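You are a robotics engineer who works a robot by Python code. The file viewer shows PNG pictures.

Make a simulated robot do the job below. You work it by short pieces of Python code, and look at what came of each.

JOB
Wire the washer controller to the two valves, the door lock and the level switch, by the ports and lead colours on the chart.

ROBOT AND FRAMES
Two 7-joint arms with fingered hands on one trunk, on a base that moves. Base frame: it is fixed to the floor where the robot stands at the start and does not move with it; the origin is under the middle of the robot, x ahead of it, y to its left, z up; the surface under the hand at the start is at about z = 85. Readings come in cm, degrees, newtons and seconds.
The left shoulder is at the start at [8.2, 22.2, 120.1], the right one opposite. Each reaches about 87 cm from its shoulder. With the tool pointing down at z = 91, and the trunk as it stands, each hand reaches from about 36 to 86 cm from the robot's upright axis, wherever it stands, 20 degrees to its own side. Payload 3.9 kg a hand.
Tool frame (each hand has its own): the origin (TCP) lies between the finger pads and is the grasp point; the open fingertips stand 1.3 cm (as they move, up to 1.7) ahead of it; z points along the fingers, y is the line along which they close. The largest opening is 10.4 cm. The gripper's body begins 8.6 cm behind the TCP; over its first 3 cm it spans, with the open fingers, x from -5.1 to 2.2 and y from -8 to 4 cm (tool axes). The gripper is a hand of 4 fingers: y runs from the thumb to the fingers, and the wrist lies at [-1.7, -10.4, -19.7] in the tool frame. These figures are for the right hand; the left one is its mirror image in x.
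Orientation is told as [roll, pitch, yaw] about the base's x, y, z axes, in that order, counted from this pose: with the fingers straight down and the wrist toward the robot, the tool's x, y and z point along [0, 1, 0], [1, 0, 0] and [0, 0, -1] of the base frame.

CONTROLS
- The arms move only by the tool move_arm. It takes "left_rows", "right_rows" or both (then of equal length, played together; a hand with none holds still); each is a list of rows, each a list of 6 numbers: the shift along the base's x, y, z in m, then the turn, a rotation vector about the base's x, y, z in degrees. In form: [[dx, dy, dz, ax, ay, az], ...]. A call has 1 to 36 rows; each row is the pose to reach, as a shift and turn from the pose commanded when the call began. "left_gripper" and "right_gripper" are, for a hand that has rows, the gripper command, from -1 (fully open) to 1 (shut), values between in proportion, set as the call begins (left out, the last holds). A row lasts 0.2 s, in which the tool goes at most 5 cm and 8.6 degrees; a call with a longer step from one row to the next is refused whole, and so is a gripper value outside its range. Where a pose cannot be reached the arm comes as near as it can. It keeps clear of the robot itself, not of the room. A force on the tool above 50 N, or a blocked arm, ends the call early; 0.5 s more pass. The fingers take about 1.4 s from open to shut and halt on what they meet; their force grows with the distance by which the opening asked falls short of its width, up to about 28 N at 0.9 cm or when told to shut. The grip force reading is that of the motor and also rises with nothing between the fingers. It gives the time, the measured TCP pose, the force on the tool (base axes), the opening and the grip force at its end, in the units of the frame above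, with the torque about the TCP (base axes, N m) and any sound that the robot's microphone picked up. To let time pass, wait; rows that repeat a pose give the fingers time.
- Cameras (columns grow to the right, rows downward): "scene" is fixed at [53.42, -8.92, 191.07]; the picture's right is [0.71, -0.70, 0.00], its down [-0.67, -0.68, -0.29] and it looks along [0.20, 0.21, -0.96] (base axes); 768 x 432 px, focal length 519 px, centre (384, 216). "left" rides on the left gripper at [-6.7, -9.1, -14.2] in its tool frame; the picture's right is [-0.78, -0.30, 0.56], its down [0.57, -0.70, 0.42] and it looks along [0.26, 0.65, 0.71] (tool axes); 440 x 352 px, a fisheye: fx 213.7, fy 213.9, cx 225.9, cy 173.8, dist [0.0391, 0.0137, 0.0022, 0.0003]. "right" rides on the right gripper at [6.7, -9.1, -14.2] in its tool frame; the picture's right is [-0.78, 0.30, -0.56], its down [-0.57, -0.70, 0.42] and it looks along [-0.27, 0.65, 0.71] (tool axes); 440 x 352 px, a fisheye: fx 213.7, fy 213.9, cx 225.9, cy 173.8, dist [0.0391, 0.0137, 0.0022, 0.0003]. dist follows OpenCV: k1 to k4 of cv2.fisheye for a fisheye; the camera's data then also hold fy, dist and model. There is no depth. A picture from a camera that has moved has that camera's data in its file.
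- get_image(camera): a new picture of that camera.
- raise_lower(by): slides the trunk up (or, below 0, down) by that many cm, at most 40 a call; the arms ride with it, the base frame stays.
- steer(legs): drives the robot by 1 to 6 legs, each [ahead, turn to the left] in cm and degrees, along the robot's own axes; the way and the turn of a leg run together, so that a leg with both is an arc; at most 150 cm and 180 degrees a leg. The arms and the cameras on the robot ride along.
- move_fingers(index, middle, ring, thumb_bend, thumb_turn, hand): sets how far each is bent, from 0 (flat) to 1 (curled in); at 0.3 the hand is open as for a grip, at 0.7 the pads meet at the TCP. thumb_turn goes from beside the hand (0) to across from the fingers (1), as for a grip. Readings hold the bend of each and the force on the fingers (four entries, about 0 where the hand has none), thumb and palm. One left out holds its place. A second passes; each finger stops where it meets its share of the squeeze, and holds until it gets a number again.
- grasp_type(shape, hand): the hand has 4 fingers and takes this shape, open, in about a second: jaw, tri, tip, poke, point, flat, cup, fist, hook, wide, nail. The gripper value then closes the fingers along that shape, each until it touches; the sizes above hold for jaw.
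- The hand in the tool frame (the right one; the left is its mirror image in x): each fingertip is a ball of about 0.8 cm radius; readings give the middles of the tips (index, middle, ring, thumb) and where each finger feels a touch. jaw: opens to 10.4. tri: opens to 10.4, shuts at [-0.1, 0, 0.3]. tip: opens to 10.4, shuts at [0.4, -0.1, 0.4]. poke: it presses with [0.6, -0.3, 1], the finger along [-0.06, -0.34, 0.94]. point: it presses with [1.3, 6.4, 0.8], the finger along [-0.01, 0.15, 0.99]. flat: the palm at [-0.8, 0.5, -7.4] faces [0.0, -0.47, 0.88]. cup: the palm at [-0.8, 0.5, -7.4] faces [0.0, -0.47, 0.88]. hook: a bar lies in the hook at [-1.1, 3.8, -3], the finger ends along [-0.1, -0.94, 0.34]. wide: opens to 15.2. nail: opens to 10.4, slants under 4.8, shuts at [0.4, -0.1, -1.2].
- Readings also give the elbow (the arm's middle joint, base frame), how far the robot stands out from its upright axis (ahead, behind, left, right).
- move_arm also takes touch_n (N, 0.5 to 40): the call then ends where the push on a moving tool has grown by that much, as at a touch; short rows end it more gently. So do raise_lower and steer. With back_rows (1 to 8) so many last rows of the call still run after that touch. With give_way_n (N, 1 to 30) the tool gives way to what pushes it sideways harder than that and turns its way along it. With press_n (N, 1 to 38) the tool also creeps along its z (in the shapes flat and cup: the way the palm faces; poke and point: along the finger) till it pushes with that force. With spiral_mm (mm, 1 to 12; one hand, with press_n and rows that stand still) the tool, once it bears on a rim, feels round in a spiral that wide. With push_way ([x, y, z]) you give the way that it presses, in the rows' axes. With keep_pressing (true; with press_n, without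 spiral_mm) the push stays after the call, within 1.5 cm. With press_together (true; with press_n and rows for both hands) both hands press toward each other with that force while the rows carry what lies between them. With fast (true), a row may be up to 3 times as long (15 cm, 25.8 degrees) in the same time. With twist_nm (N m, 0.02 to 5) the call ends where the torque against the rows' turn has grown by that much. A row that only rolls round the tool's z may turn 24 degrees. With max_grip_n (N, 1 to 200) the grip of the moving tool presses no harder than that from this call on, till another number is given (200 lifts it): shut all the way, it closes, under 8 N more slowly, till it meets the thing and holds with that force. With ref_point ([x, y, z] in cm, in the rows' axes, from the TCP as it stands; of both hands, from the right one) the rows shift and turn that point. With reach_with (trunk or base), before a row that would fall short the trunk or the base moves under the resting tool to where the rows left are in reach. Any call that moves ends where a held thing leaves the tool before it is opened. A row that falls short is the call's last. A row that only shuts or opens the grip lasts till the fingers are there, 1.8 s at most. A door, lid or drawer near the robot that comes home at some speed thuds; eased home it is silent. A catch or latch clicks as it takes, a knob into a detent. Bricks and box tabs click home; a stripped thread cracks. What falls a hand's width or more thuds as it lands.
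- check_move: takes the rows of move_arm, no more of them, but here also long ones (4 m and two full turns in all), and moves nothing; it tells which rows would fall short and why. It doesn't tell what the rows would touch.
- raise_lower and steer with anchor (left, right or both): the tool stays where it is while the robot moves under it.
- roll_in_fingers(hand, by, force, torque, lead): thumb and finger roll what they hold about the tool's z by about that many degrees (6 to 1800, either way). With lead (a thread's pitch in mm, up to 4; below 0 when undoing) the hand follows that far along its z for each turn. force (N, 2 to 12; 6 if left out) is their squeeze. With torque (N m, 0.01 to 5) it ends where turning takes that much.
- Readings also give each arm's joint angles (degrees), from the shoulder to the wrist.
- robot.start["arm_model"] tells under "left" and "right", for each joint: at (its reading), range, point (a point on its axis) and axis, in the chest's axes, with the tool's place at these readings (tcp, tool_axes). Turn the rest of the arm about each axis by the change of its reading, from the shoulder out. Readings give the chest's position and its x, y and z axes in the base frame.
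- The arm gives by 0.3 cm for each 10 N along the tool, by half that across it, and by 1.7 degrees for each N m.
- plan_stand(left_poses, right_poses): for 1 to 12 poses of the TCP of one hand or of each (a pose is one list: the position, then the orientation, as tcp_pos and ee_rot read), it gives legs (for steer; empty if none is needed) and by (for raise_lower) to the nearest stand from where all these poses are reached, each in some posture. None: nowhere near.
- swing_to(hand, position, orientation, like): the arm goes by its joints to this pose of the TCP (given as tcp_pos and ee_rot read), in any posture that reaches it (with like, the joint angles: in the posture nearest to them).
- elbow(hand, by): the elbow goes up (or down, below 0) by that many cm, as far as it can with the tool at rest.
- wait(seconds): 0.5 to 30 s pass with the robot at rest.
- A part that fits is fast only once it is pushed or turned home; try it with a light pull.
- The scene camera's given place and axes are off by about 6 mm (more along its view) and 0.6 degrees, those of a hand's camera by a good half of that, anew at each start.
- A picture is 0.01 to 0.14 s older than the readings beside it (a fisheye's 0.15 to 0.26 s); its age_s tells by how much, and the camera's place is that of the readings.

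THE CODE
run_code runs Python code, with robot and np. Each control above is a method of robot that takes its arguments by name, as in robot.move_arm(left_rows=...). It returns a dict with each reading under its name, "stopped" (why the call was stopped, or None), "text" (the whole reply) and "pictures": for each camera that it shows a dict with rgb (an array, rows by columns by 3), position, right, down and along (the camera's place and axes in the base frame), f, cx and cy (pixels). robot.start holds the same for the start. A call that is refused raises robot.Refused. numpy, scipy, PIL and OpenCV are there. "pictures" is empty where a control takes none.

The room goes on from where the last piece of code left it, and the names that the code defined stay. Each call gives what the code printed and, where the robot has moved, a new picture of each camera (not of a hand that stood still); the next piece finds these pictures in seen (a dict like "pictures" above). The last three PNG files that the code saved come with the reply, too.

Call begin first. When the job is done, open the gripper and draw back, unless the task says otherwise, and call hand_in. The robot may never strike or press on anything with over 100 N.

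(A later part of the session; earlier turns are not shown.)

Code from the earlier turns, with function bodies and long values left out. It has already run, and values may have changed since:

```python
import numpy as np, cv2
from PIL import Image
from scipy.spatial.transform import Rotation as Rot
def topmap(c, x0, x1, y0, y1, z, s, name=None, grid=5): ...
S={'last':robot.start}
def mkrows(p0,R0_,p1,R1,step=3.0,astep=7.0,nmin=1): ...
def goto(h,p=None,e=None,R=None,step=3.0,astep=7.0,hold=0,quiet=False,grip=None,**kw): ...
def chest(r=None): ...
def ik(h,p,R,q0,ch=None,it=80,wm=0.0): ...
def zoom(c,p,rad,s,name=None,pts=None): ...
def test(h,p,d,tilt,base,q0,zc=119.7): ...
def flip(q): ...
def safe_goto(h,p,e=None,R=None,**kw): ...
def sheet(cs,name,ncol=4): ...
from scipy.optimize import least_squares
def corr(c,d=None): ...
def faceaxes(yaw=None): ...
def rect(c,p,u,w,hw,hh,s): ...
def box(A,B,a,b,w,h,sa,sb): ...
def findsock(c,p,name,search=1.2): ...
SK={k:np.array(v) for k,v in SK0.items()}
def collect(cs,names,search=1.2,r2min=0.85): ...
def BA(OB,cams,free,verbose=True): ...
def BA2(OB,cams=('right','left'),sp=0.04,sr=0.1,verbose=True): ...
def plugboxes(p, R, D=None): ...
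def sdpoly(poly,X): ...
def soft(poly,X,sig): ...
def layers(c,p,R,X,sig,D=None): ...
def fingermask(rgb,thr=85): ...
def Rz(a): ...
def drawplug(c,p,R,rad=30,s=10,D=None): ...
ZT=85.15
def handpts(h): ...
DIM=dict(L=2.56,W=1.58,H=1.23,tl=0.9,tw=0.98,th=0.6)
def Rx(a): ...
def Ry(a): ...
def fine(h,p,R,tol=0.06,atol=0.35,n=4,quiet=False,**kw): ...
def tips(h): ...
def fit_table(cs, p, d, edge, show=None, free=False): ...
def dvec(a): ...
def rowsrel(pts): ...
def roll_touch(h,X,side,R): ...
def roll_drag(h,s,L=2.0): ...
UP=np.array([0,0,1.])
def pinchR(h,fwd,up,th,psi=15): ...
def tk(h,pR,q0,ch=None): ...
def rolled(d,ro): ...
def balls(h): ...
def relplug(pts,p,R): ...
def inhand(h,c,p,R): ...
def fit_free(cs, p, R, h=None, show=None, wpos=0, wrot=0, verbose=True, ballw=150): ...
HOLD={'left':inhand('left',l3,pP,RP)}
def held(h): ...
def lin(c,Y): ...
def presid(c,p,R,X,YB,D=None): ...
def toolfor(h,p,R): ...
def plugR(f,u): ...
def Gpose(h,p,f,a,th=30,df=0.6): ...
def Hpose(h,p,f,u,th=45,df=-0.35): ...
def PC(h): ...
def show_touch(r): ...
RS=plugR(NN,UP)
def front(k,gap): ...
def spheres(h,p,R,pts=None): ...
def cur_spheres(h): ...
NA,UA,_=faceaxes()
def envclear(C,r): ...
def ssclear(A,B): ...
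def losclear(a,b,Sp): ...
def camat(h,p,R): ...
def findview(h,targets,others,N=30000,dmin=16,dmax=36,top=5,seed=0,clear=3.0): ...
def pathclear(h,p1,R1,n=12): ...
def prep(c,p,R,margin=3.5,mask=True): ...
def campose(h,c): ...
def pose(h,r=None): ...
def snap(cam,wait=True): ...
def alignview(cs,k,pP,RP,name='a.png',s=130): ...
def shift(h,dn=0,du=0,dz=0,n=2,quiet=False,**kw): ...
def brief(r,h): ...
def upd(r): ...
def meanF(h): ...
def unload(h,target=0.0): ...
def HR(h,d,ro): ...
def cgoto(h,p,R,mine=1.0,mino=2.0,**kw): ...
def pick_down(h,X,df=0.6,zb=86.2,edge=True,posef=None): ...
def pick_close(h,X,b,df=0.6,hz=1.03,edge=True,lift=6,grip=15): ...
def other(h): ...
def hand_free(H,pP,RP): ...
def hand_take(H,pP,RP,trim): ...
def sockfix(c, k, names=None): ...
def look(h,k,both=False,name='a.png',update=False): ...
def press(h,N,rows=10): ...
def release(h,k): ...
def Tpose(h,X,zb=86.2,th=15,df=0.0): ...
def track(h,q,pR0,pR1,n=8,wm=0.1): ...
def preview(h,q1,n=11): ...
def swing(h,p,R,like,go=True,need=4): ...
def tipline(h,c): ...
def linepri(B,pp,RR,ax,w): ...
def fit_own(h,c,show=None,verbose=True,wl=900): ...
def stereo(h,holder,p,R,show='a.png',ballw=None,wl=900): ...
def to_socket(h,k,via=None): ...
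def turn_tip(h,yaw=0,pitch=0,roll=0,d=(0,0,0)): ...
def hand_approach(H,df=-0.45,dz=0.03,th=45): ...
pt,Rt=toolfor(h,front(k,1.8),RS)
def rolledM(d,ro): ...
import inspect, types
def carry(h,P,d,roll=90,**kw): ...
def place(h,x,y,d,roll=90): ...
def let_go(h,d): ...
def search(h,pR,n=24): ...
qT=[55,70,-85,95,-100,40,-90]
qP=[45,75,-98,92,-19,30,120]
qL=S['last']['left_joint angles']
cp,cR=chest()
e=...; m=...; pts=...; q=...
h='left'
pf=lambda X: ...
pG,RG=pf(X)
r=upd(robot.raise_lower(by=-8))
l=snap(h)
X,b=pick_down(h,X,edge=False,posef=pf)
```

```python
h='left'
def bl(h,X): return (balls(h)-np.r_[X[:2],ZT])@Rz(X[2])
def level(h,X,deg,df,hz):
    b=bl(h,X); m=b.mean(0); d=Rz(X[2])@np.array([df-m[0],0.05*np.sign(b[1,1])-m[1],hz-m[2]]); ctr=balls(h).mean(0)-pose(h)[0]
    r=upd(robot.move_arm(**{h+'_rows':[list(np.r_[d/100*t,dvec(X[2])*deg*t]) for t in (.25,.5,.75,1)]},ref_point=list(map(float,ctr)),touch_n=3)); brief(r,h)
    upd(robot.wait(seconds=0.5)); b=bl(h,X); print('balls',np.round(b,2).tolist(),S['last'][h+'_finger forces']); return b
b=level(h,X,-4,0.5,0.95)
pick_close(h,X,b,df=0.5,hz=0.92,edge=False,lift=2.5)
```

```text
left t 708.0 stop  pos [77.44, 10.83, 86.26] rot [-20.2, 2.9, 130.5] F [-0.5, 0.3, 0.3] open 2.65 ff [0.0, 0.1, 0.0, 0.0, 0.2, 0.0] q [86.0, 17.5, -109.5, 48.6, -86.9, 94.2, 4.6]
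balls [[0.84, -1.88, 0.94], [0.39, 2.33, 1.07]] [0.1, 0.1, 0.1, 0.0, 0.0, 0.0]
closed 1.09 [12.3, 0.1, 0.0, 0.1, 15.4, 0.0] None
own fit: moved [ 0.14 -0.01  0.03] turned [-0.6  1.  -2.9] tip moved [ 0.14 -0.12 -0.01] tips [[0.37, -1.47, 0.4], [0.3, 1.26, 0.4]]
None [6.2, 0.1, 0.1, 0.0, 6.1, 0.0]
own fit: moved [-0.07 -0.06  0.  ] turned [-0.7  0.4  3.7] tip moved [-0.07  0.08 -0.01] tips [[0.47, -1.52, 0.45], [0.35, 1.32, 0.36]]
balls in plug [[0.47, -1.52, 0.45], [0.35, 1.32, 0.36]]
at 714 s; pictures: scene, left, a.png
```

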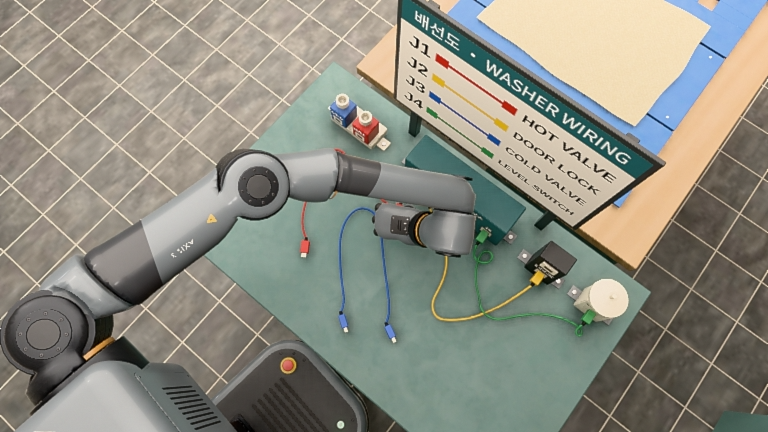

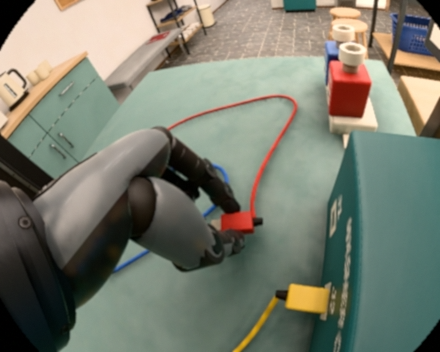

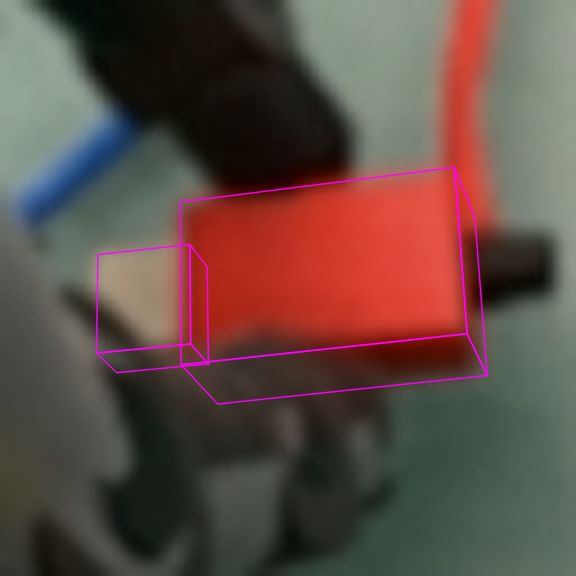

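```python
def place(h,x,y,d,roll=90):
    zc=ZT+0.03+(DIM['W'] if roll else DIM['H'])/2
    carry(h,[x,y,zc+2.0],d,roll,quiet=True)
    pt,Rt=toolfor(h,[x,y,zc+0.7],Rz(d)@Rx(roll)); goto(h,pt,R=Rt,step=0.8,quiet=True)
    pt,Rt=toolfor(h,[x,y,zc-0.25],Rz(d)@Rx(roll)); r=goto(h,pt,R=Rt,step=0.1,touch_n=2)
    print('plug z',round(held(h)[0][2]-zc,2),'balls z',np.round(balls(h)[:,2]-ZT,2))
    return r
qL=S['last']['left_joint angles']
for P_,d in (([76.8,9,85.8],248),([76.8,9,85.8],240)): print(tk('left',toolfor('left',P_,Rz(d)),qL))
r=place('left',76.8,9,246,0)
```

```text
e0.9 m0 [77, -2, -126, 2, -50, 108, 19] el[54, 13, 115]
e0.0 m9 [78, 4, -99, 14, -80, 106, 19] el[56, 14, 117]
path clear: room 2.0 other arm 30.6 q [  80.    5. -102.   14.  -72.  108.   23.] m 7 e 0.0
left t 719.1 stop stopped in row 8 (left hand): the force on the tool changed by as much as was asked; the c pos [76.13, 8.3, 86.19] rot [-18.6, 3.9, 174.0] F [-0.8, -0.9, -0.2] open 1.29 ff [7.8, 0.0, 0.1, 0.0, 8.0, 0.1] q [78.5, -1.6, -147.8, 4.2, -28.5, 106.2, 17.8]
plug z -0.15 balls z [0.93 0.98]
at 720 s; pictures: scene, left
```

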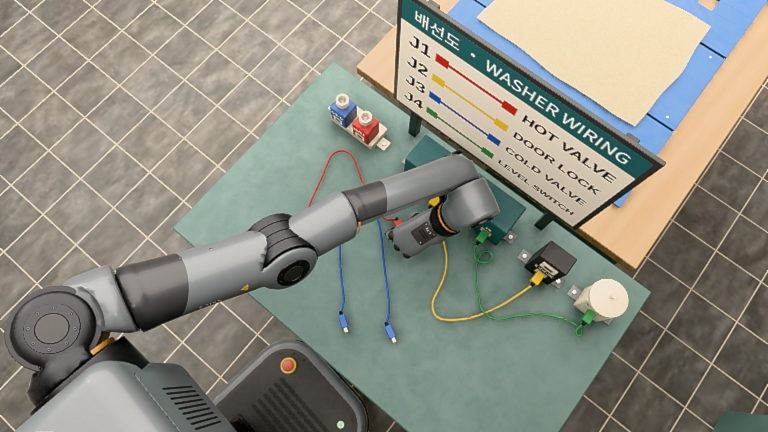

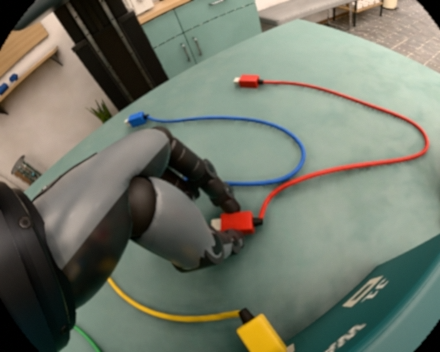

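```python
h='left'; p0,Rc=pose(h)
print(robot.check_move(left_rows=mkrows(p0,Rc,p0+[-0.3,0,2.5],Rc,0.6,7))['text'])
r=upd(robot.move_arm(left_rows=[[0,0,0.0005,0,0,0]]*2+[[0,0,0.002,0,0,0]]*3,left_gripper=0.5)); brief(r,h)
goto(h,p0+[-0.3,0,2.5],R=Rc,step=0.6)
goto(h,p0+[-2.5,0,7],R=Rz(-15)@Rc,step=1.2)
l=snap(h); XR2=fit_table([corr(l)],[76.8,9],246,False,'a.png')
topmap(corr(l),55,88,-5,35,85.7,25,'b.png')
```

```text
every row is in reach
left fingertips at the last pose, as now bent (base frame): [[75.0, 9.3, 88.6], [75.5, 5.4, 93.9], [75.5, 3.4, 93.9], [77.6, 8.2, 88.7]]
left t 721.8 stop  pos [76.31, 8.27, 86.61] rot [-18.6, 3.7, 174.0] F [0.3, 0.1, 1.3] open 2.4 ff [0.1, 0.0, 0.1, 0.0, 0.1, 0.1] q [81.7, 0.2, -147.5, 10.3, -27.4, 103.9, 19.1]
left t 723.3 stop  pos [75.77, 8.4, 88.48] rot [-18.7, 4.0, 173.9] F [-0.2, -0.3, 0.0] open 2.4 ff [0.1, 0.0, 0.0, 0.1, 0.1, 0.0] q [88.4, 6.8, -136.0, 25.7, -36.2, 99.9, 24.0]
left t 724.7 stop  pos [73.71, 8.16, 93.24] rot [-18.4, 3.9, 159.1] F [0.0, 0.2, 1.0] open 2.4 ff [0.0, 0.0, 0.0, 0.1, 0.0, 0.1] q [99.3, 17.7, -124.8, 51.6, -50.6, 95.8, 23.5]
plug [ 76.34   9.33 251.35  85.76   0.02   0.  ] rms 8.0
at 725 s; pictures: scene, left, a.png, b.png
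```

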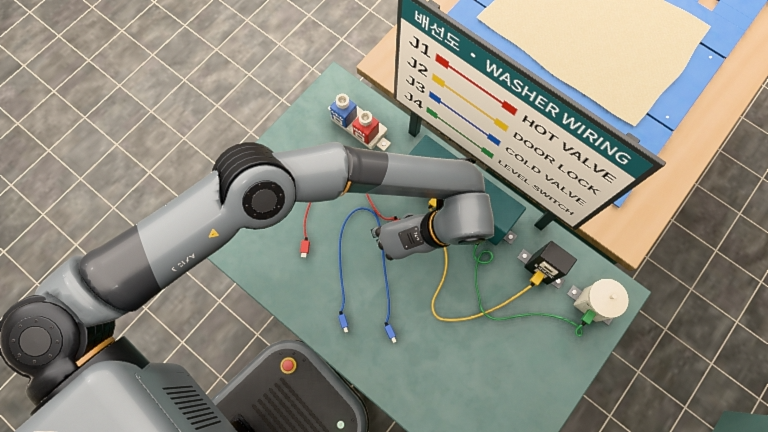

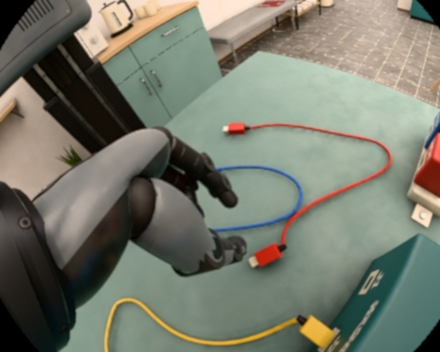

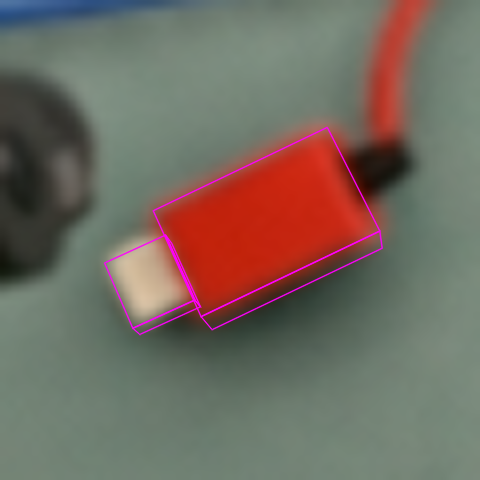

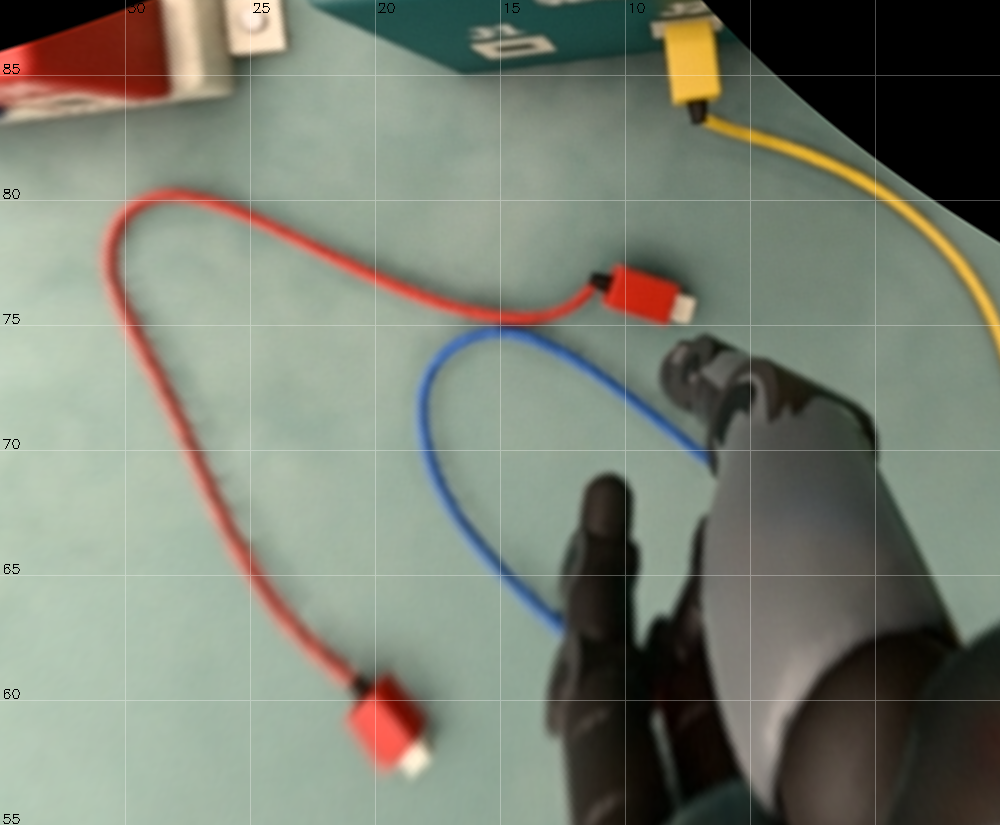

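```python
X=XR2
for th in (45,40,35):
    print('th',th); search('left',Hpose('left',np.r_[X[:2],86.1],dvec(X[2]),UP,th=th,df=-0.45),20)
def trial(q,th,X,k):
    seq=[(np.r_[X[:2],86.1],X[2]),(np.r_[X[:2],94],X[2]),([73,13,95],280),([72,18,95],310),([72,24,94],340),(front(k,6)+[0,0,2],366.8),(front(k,1),366.8)]
    prev=None; q=np.array(q,float)
    for P_,d in seq:
        pR=Hpose('left',P_,dvec(d),UP,th=th,df=-0.45)
        if prev is None: q,e,m,pts=ik('left',*pR,q,wm=0.1)
        else: q,e,m,pts=track('left',q,prev,pR)
        prev=pR; print('  ',round(d),'e%.1f m%.0f'%(e,m),np.round(q).astype(int).tolist(),np.round(pts[3]).astype(int).tolist(),'room %.1f'%envclear(*spheres('left',*pR,pts)))
trial([50,65,-75,85,-100,25,-140],42,X,'hot'); print(); trial([55,60,-100,85,10,15,120],42,X,'hot')
```

```text
th 45
   m44 [15, 34, -25, 100, 60, -56, 38] [37, 37, 101]
   m42 [42, 62, -68, 102, 76, -24, 56] [44, 44, 115]
   m36 [70, 64, -111, 99, 38, 3, 110] [49, 43, 123]
   m12 [95, 48, -135, 82, -134, -19, -54] [55, 34, 130]
   m8 [30, 52, -47, 80, -82, 37, -164] [42, 42, 109]
th 40
   m43 [14, 29, -22, 101, 50, -62, 38] [37, 35, 99]
   m41 [27, 52, -47, 103, 62, -40, 54] [41, 43, 108]
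   m37 [71, 64, -110, 101, 33, -3, 112] [49, 43, 123]
   m16 [96, 52, -131, 102, 130, 8, 36] [54, 36, 131]
   m15 [29, 52, -44, 82, -93, 39, -157] [42, 42, 109]
th 35
   m40 [70, 64, -107, 104, 36, -10, 106] [49, 43, 123]
   m39 [32, 56, -55, 105, 55, -39, 62] [42, 43, 110]
   m38 [53, 64, -82, 106, 53, -23, 79] [46, 44, 118]
   m36 [11, 13, -13, 101, 35, -72, 29] [36, 28, 97]
   m23 [51, 62, -75, 86, -83, 25, -149] [46, 44, 117]
   251 e0.0 m12 [33, 54, -51, 81, -84, 35, -160] [43, 43, 110] room -0.1
   251 e0.0 m13 [36, 61, -47, 90, -86, 41, -150] [43, 45, 114] room 3.9
   280 e0.0 m28 [36, 79, -50, 116, -125, 37, -83] [39, 49, 120] room 8.8
   310 e0.0 m16 [30, 79, -44, 128, -148, 64, -42] [37, 49, 120] room 8.8
   340 e0.0 m13 [53, 77, -69, 126, -148, 85, -10] [42, 47, 123] room 7.8
   367 e0.0 m18 [80, 62, -100, 104, -130, 88, 17] [51, 40, 127] room 4.8
   367 e0.0 m29 [84, 54, -107, 91, -125, 79, 14] [53, 37, 127] room 2.0

   251 e0.0 m38 [70, 64, -109, 101, 43, -2, 103] [49, 43, 123] room -0.1
   251 e0.0 m31 [73, 73, -97, 113, 75, -16, 74] [46, 45, 126] room 3.9
   280 e0.0 m15 [27, 77, -57, 129, 25, -41, 121] [37, 49, 118] room 8.8
   310 e0.0 m11 [-1, 45, -30, 133, 2, -75, 120] [29, 42, 102] room 8.8
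   340 e0.0 m12 [-8, 6, -20, 123, -32, -86, 114] [25, 24, 95] room 7.8
   367 e0.0 m16 [4, -7, -12, 102, -48, -91, 132] [31, 18, 95] room 4.8
   367 e0.0 m16 [12, -6, -8, 90, -46, -87, 135] [35, 19, 96] room 2.0
at 725 s; pictures: none, as the robot has not moved
```

```python
h='left'; p0,Rc=pose(h)
cgoto(h,[66,14,102],Rz(-15)@Rc)
TH=40
pfH=lambda X,z=86.1:Hpose('left',np.r_[X[:2],z],dvec(X[2]),UP,th=TH,df=-0.45)
pH,RH=pfH(X,99)
swing(h,pH+[-3,1,0],RH,[55,75,-72,100,-90,30,-140],go=False)
```

```text
path clear: room 7.7 other arm 27.7 q [ 116.   40. -124.   92.  -59.   91.   24.] m 23 e 0.0
left t 726.6 stop  pos [66.18, 14.15, 102.17] rot [-18.5, 4.2, 143.9] F [-0.1, 0.3, 0.2] open 2.4 ff [0.1, 0.1, 0.1, 0.0, 0.0, 0.0] q [117.0, 39.7, -124.7, 92.0, -58.4, 90.4, 23.5]
ik 0.0 28 [  45.   75.  -56.  102.  -81.   37. -144.]
swing path [[66, 14, 102], [65, 7, 97], [65, 1, 97], [67, 1, 98], [70, 4, 99], [74, 11, 99]] room 8.7 other 28.1
at 727 s; pictures: scene, left
```

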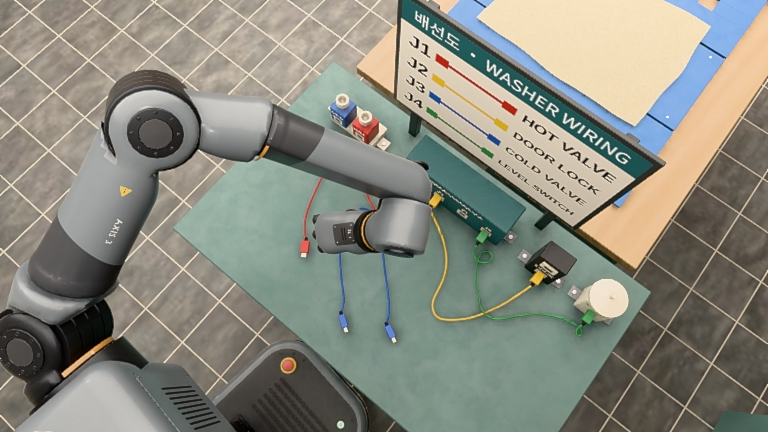

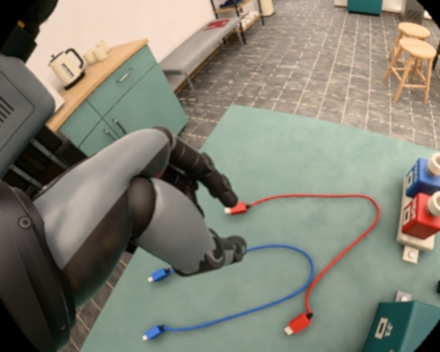

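```python
swing(h,pH+[-3,1,1],RH,[55,75,-72,100,-90,30,-140]); S['cp']={}
pH,RH=pfH(X)
cgoto(h,pH+[0,0,5]-dvec(X[2])*1.5,RH,grip=0.52,step=1.5)
l=snap(h); X=fit_table([corr(l)],X,X[2],False,'a.png')
pH,RH=pfH(X); print(robot.check_move(left_rows=mkrows(*pose(h),pH,RH,1,7))['text'])
```

```text
ik 0.0 29 [  46.   76.  -56.  102.  -80.   38. -143.]
swing path [[66, 14, 102], [65, 7, 97], [65, 2, 97], [67, 1, 99], [70, 4, 100], [74, 11, 100]] room 9.3 other 28.1
left t 730.1 stop  pos [73.54, 11.33, 100.08] rot [-38.7, 10.7, -5.7] F [-0.2, -0.2, -0.8] open 2.4 ff [0.0, 0.0, 0.0, 0.1, 0.0, 0.0] q [45.2, 75.6, -55.5, 102.4, -80.1, 38.0, -143.6]
path clear: room 2.5 other arm 42.1 q [  41.   64.  -59.   87.  -79.   34. -155.] m 17 e 0.0
left t 732.0 stop  pos [77.15, 11.74, 91.01] rot [-38.7, 11.0, -5.3] F [-0.2, 0.2, -0.4] open 2.4 ff [0.1, 0.0, 0.1, 0.0, 0.0, 0.0] q [40.9, 63.3, -58.1, 87.1, -79.9, 34.0, -155.1]
plug [ 76.52   9.22 242.53  85.76   0.17  -0.02] rms 10.3
every row is in reach
left fingertips at the last pose, as now bent (base frame): [[78.5, 8.8, 85.9], [77.9, 13.7, 89.1], [78.0, 15.8, 88.6], [74.8, 10.5, 86.4]]
at 732 s; pictures: scene, left, a.png
```

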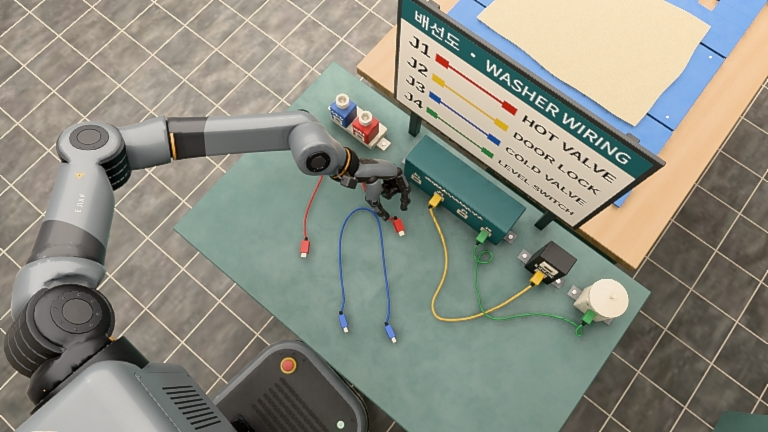

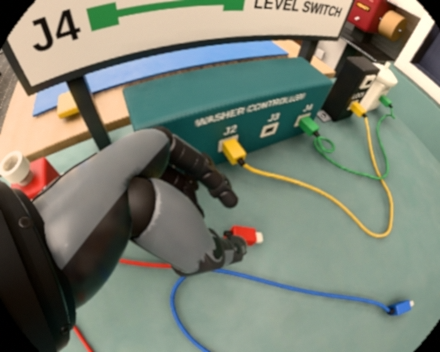

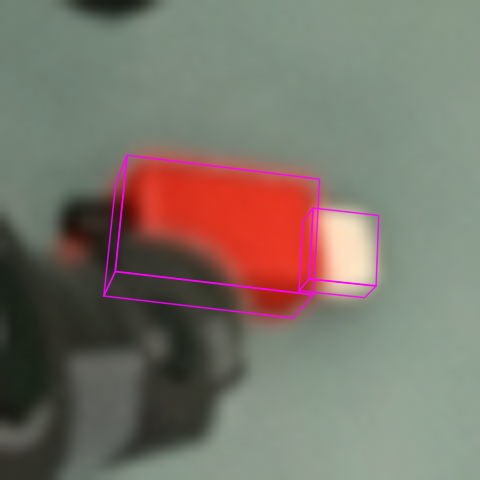

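```python
def pfH(X,z=86.25,ro=4):
    f=dvec(X[2]); u=Rot.from_rotvec(f*ro,degrees=True).as_matrix()@UP
    return Hpose('left',np.r_[X[:2],z],f,u,th=TH,df=-0.45)
X[2]=247
X,b=pick_down(h,X,edge=False,posef=pfH)
```

```text
plug [ 76.48   9.38 245.68  85.76  10.1   -0.08] rms 41.2
left t 736.6 stop  pos [76.87, 10.3, 86.26] rot [-39.8, 7.0, -11.1] F [0.6, 0.7, 0.3] open 2.4 ff [0.0, 0.1, 0.1, 0.0, 0.1, 0.0] q [32.6, 54.2, -51.5, 80.2, -78.3, 34.0, -172.4]
plug [ 76.46   9.11 244.9   85.76  12.15  -6.83] rms 46.6
balls (f,l,height) [[-0.61, 1.9, 1.06], [-0.43, -2.12, 1.17]] [0.0, 0.0, 0.1, 0.1, 0.0, 0.0]
at 737 s; pictures: scene, left, a.png
```

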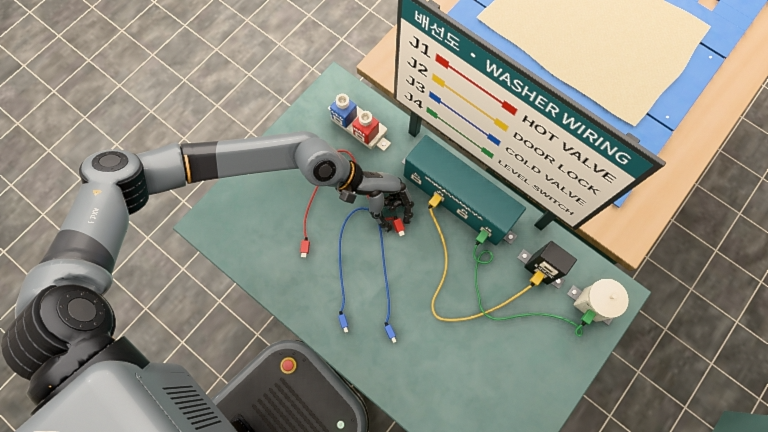

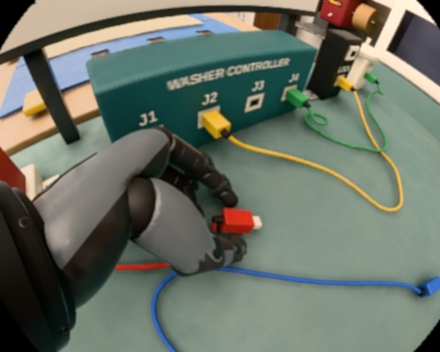

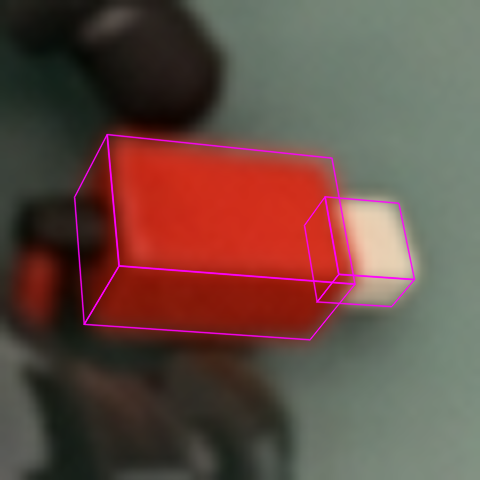

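```python
l=snap(h); Xf=fit_table([corr(l)],X,X[2],False,'a.png',free=True)
pP=np.array([Xf[0],Xf[1],Xf[3]]); RP=Rz(Xf[2])@Ry(Xf[4])@Rx(Xf[5])
print(relplug(balls(h),pP,RP).tolist())
zoom(corr(l),pP,45,10,'b.png')
sc=snap('scene',False); topmap(sc,70,84,2,18,85.9,50,'c.png')
```

```text
plug [ 76.46   9.1  246.27  85.76  14.53  -8.85] rms 6.1
[[-0.66, 1.85, 0.59], [-0.61, -2.15, 0.1]]
at 738 s; pictures: scene, a.png, b.png, c.png
```

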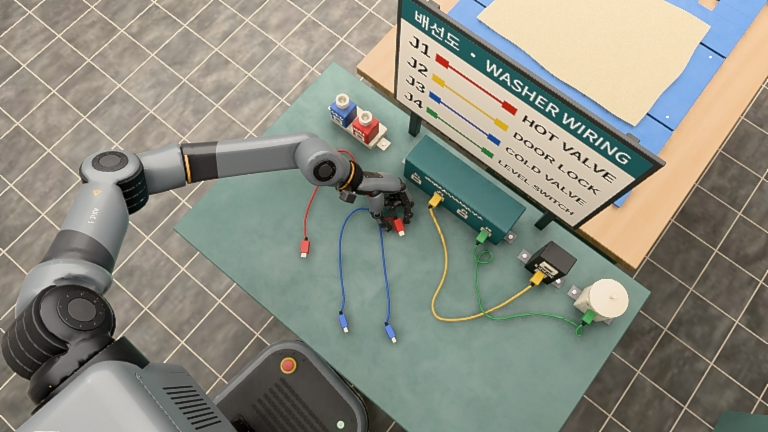

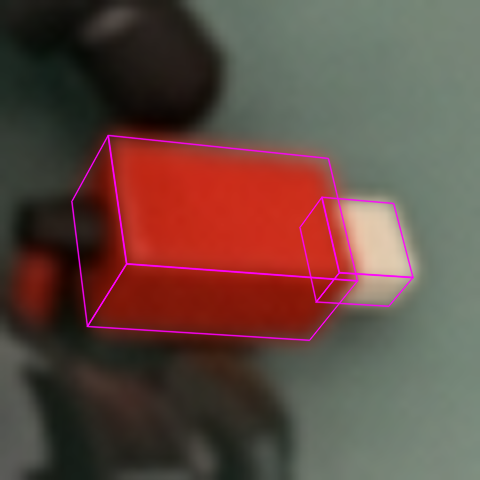

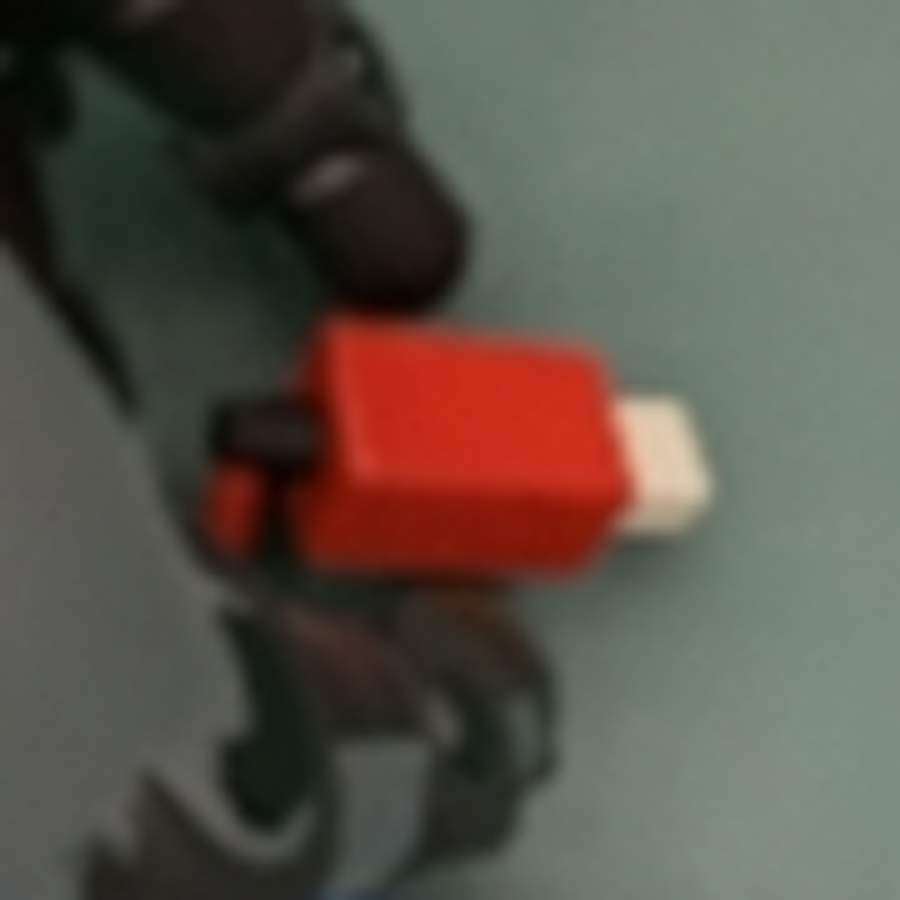

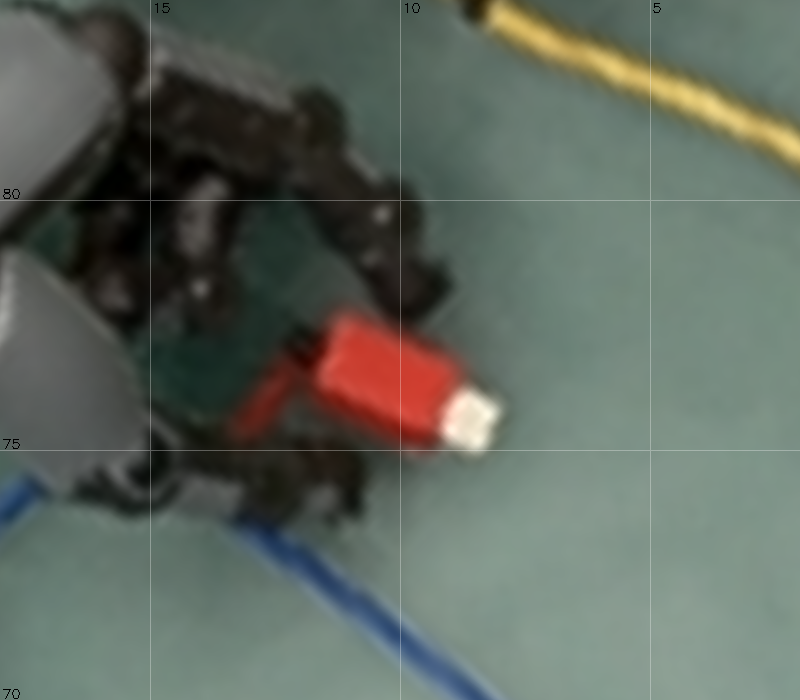

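```python
def fit_rest(cs,x0,show=None):
    # plug resting on the table with its lowest corner: x,y,yaw,pitch,roll
    C=np.array([[a*1.28,b_*0.79,c*0.615] for a in(-1,1) for b_ in(-1,1) for c in(-1,1)]+[[2.18,b_*0.49,c*0.3] for b_ in(-1,1) for c in(-1,1)])
    def un(x):
        R=Rz(x[2])@Ry(x[3])@Rx(x[4]); return np.array([x[0],x[1],ZT-(C@R.T)[:,2].min()]),R
    x=np.array(x0,float)
    for it in range(3):
        data=[(c,*prep(c,*un(x),margin=5 if it==0 else 3.5)) for c in cs]
        o=least_squares(lambda x:np.concatenate([presid(c,*un(x),X_,Y_) for c,X_,Y_ in data]),x,x_scale=[.1,.1,2,2,2],loss='soft_l1',f_scale=15,max_nfev=25); x=o.x
    if show: Image.fromarray(np.hstack([drawplug(c,*un(x),30,8) for c in cs])).save(show)
    print('rest fit',np.round(x,2),'z',round(un(x)[0][2],2),'rms',round(np.sqrt((o.fun**2).mean()),1)); return x,*un(x)
x5,pP,RP=fit_rest([corr(l)],[76.15,9.3,246.3,14.5,-8.8],'b.png')
print(relplug(balls(h),pP,RP).tolist())
R_=Rz(x5[2])@Ry(x5[3])@Rx(2.0)
pH,RH=Hpose(h,pP,R_[:,0],R_[:,2],th=45,df=-0.45)
print(np.round(pH-pose(h)[0],2),robot.check_move(left_rows=mkrows(*pose(h),pH,RH,0.3,2))['text'])
r=goto(h,pH,R=RH,step=0.2,astep=2,touch_n=3)
l=snap(h); x5,pP,RP=fit_rest([corr(l)],x5,'a.png'); print(relplug(balls(h),pP,RP).tolist(),np.round(balls(h)[:,2]-ZT,2))
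```

```text
rest fit [ 76.33   9.29 246.6   15.12  -8.69] z 86.19 rms 6.5
[[-0.42, 2.1, 0.24], [-0.4, -1.89, -0.26]]
[-0.16  0.01  0.12] every row is in reach
left fingertips at the last pose, as now bent (base frame): [[78.4, 9.1, 86.1], [77.2, 13.5, 89.9], [77.2, 15.5, 89.7], [74.6, 10.5, 86.4]]
left t 739.3 stop  pos [76.7, 10.29, 86.34] rot [-29.3, 6.2, -9.6] F [-0.3, 1.6, 0.2] open 2.4 ff [0.0, 0.0, 0.0, 0.0, 0.1, 0.0] q [40.5, 58.3, -58.3, 86.1, -96.0, 33.7, -153.5]
rest fit [ 76.37   9.37 246.51  14.71  -8.55] z 86.18 rms 6.4
[[-0.41, 2.02, 0.13], [-0.34, -1.99, -0.24]] [0.97 1.17]
at 740 s; pictures: scene, left, b.png, a.png
```

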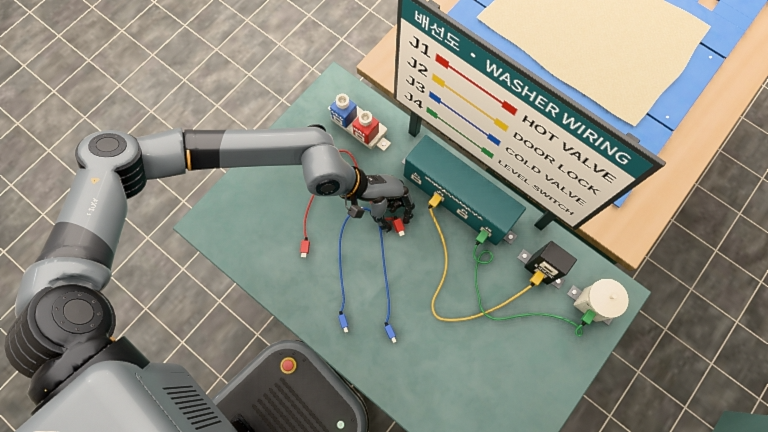

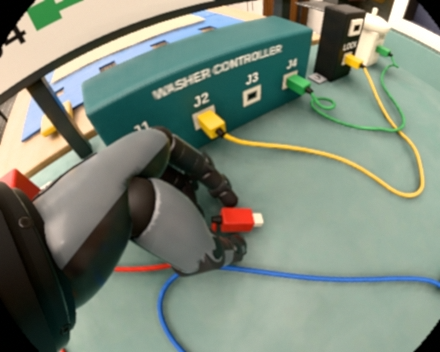

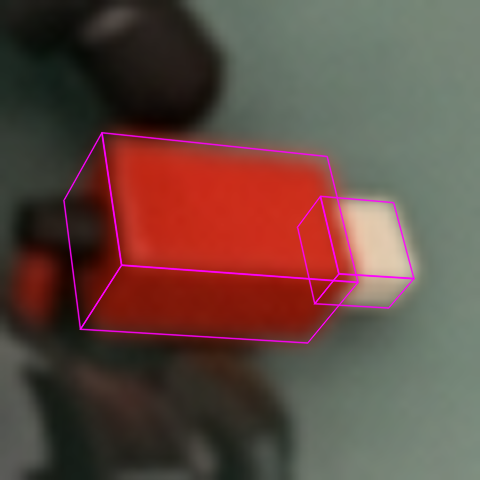

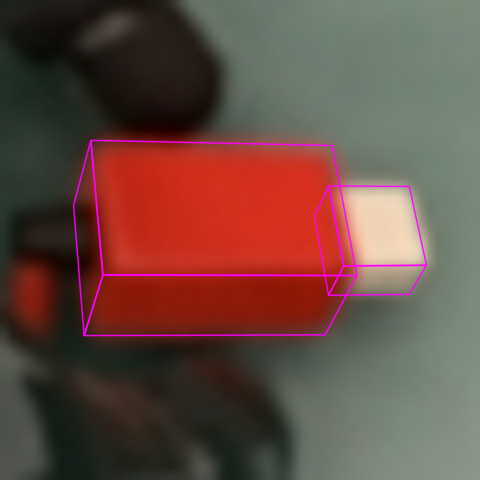

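```python
HOLD[h]=inhand(h,l,pP,RP)
r=upd(robot.move_arm(left_rows=[[0]*6]*8,left_gripper=1,max_grip_n=200)); brief(r,h)
c=snap(h); pP,RP=fit_own(h,c); HOLD[h]=inhand(h,c,pP,RP)
ff=S['last']['left_finger forces']
if ff[0]>6 and ff[4]>6:
    p0,Rc=pose(h); r=goto(h,p0+[0,0,6],step=0.8)
    c=snap(h); pP,RP=fit_own(h,c,'a.png'); HOLD[h]=inhand(h,c,pP,RP)
    pn,Rn=Hpose(h,[0,0,0],[1,0,0],UP,th=45,df=-0.45); print('rel nominal',np.round(pn+Rn@HOLD[h][0],2),np.round(Rot.from_matrix(Rn@HOLD[h][1]).as_euler('ZYX',degrees=True),1))
```

```text
left t 742.3 stop  pos [76.73, 10.31, 86.53] rot [-29.3, 6.2, -9.6] F [0.4, 1.5, 2.3] open 0.64 ff [30.1, 0.0, 0.0, 0.1, 30.2, 0.1] q [40.5, 58.3, -58.2, 86.1, -95.8, 33.8, -153.6]
own fit: moved [-0.06 -0.21 -0.15] turned [-36.9   7.3 -12.8] tip moved [-0.13 -0.74 -0.25] tips [[-0.5, 0.74, 0.99], [-0.44, -0.86, -1.08]]
left t 744.9 stop  pos [76.66, 10.3, 92.42] rot [-28.9, 6.6, -9.4] F [0.1, -0.2, 0.7] open 0.64 ff [30.6, 0.0, 0.0, 0.0, 30.7, 0.0] q [44.3, 63.2, -56.1, 92.3, -95.5, 39.5, -148.1]
own fit: moved [0.17 0.02 0.12] turned [ 3.7 -9.8  3.2] tip moved [0.13 0.13 0.5 ] tips [[-0.47, 0.8, 0.91], [-0.39, -1.02, -0.93]]
rel nominal [ 0.09 -0.22  0.01] [ -5.1  -4.9 -44.4]
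at 745 s; pictures: scene, left, a.png
```

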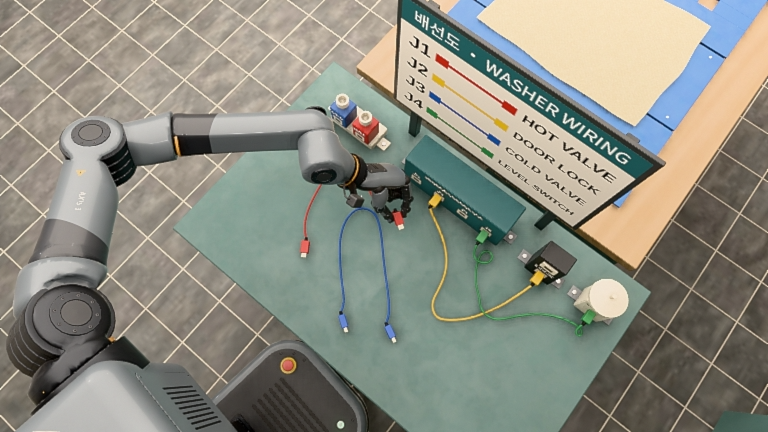

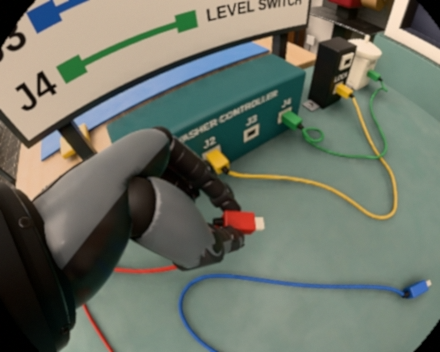

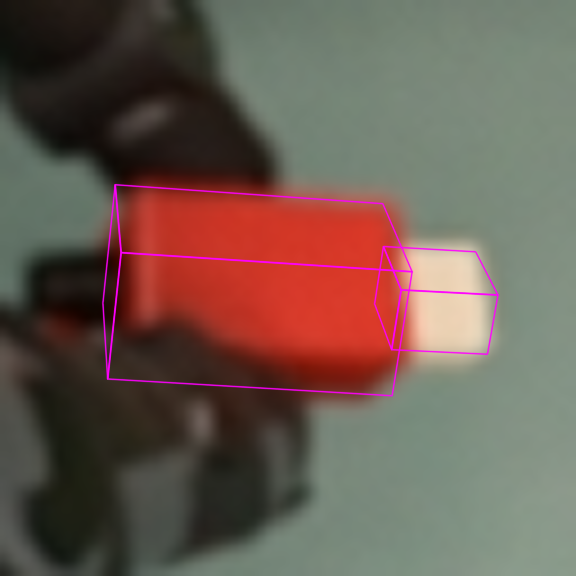

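```python
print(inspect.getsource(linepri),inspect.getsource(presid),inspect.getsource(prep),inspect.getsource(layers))
def square(h,c,pP,RP):
    B=tipline(h,c); y=B[0]-B[1]; y/=np.linalg.norm(y)
    if y@RP[:,1]<0: y=-y
    f=RP[:,0]-y*(y@RP[:,0]); f/=np.linalg.norm(f); return np.array([f,y,np.cross(f,y)]).T
B=tipline(h,c); R0=square(h,c,pP,RP); p0=B.mean(0)+R0[:,0]*0.42
Image.fromarray(drawplug(corr(c),p0,R0,32,9)).save('a.png')
print(np.round(Rot.from_matrix(R0).as_euler('ZYX',degrees=True),1), np.linalg.norm(B[0]-B[1]))
zoom(corr(c),p0,36,12,'b.png')
```

```text
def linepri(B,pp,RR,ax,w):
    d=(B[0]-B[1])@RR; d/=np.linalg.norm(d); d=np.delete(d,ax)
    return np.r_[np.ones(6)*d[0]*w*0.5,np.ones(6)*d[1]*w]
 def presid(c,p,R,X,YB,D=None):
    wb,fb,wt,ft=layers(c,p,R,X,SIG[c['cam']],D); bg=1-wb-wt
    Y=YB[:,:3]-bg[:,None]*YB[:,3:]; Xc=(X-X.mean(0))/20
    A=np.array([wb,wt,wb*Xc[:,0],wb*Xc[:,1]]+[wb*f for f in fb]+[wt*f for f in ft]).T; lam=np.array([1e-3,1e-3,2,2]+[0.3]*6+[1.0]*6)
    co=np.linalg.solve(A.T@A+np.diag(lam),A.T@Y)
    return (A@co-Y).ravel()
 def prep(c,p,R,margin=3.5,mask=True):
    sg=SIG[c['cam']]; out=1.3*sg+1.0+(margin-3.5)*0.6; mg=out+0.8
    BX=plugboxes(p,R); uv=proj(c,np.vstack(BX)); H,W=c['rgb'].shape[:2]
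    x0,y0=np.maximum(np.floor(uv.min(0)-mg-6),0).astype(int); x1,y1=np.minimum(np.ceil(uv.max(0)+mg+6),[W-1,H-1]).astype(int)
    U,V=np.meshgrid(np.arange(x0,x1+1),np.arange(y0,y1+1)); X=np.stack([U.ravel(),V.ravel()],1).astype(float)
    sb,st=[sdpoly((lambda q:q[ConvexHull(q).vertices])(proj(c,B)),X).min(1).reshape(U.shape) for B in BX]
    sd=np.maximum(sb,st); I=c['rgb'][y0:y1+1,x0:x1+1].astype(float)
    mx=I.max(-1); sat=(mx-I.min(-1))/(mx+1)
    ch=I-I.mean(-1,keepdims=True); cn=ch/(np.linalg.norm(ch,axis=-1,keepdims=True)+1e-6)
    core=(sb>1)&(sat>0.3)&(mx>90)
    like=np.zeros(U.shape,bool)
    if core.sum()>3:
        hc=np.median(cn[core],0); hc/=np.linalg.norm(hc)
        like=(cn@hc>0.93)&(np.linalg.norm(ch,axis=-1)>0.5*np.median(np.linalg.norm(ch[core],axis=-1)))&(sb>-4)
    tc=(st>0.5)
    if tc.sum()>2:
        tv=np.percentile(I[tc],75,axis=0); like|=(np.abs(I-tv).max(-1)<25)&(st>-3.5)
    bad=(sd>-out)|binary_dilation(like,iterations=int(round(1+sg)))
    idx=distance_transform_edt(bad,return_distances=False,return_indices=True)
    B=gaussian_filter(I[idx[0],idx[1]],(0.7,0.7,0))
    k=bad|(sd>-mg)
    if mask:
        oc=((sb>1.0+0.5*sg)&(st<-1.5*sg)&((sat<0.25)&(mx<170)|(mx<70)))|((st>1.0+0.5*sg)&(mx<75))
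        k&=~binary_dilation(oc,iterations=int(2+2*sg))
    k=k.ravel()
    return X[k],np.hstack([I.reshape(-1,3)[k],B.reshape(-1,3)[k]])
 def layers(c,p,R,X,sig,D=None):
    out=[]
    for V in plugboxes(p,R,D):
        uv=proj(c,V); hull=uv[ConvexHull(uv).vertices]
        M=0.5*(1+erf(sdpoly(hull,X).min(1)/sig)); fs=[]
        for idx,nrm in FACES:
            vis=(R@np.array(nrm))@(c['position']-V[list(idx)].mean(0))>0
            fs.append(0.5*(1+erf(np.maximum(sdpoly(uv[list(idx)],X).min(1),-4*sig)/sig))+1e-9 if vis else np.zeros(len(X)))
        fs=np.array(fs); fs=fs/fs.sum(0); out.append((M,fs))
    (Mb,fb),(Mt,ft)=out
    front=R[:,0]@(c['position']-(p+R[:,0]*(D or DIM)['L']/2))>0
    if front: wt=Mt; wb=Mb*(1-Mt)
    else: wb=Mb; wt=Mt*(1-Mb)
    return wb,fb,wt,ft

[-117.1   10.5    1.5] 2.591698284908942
at 745 s; pictures: a.png, b.png
```

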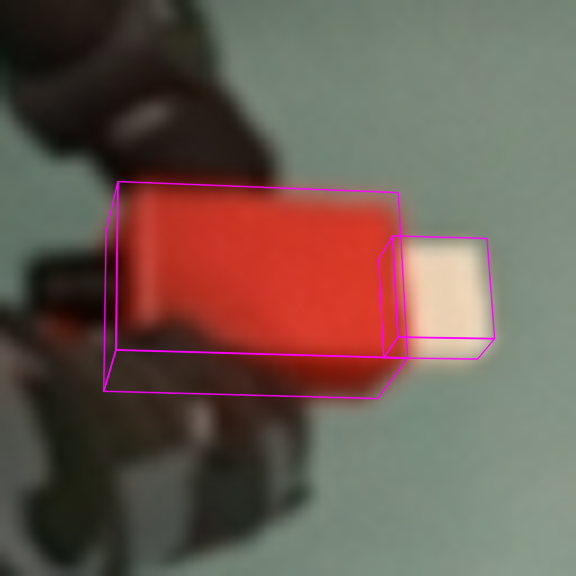

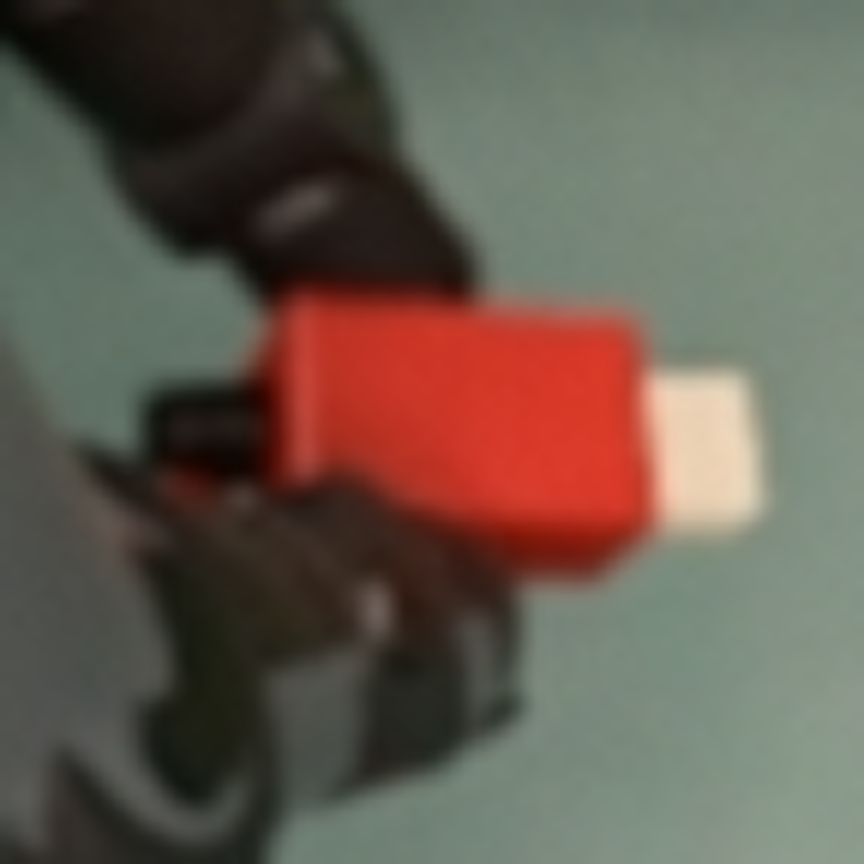

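```python
src=inspect.getsource(prep).replace("|(mx<70)))","|(mx<DARK[0])))")
DARK=[115]; exec(src)
HOLD[h]=inhand(h,c,p0,Rot.from_rotvec(R0[:,1]*6,degrees=True).as_matrix()@R0)
pP,RP=fit_own(h,c,'a.png',wl=3000); HOLD[h]=inhand(h,c,pP,RP)
pn,Rn=Hpose(h,[0,0,0],[1,0,0],UP,th=45,df=-0.45); print('rel nominal',np.round(pn+Rn@HOLD[h][0],2),np.round(Rot.from_matrix(Rn@HOLD[h][1]).as_euler('ZYX',degrees=True),1))
```

```text
own fit: moved [ 0.01 -0.04 -0.02] turned [-0.1  1.1  1.6] tip moved [ 0.    0.02 -0.06] tips [[-0.38, 1.35, -0.03], [-0.46, -1.24, -0.04]]
rel nominal [ 0.07 -0.33  0.06] [-1.4  2.1  0.6]
at 745 s; pictures: a.png
```

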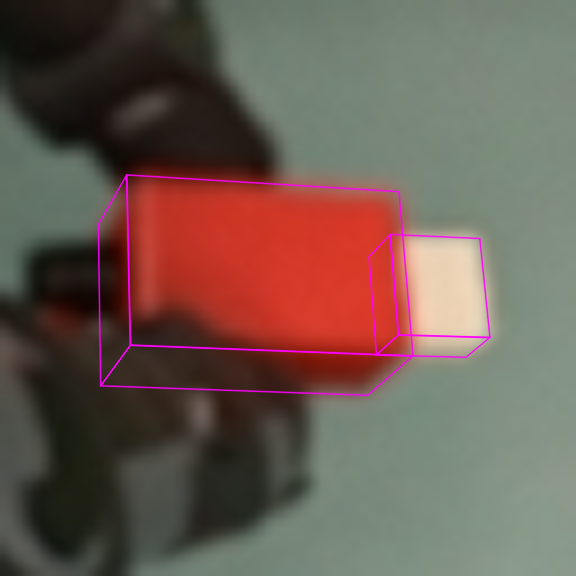

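```python
carry(h,[73,13,95],280,0)
carry(h,[72.5,18,95],310,0)
carry(h,[73,24,94],340,0)
carry(h,front('hot',7)+[0,0,2.5],366.8,0)
pt,Rt=toolfor(h,front('hot',0.5),RS); q,e,m,pts=ik(h,pt,Rt,S['last']['left_joint angles'],wm=0.1); print(e,m,np.round(q))
V=findview('right',[SK['hot'],SK['hot']-NA*2.0],[spheres(h,pt,Rt,pts),cur_spheres(h)])
```

```text
path clear: room -3.8 other arm 26.3 q [   1.   38.   -5.  114. -133.   60. -118.] m 30 e 0.0
Traceback (most recent call last):
  File "code145", line 2, in <module>
    carry(h,[73,13,95],280,0)
    ~~~~~^^^^^^^^^^^^^^^^^^^^
  File "code117", line 4, in carry
    return cgoto(h,pt,Rt,**kw)
  File "code66", line 6, in cgoto
    if me<mine or mo<mino: raise RuntimeError('not clear')
                           ^^^^^^^^^^^^^^^^^^^^^^^^^^^^^^^
RuntimeError: not clear
at 745 s; pictures: none, as the robot has not moved
```

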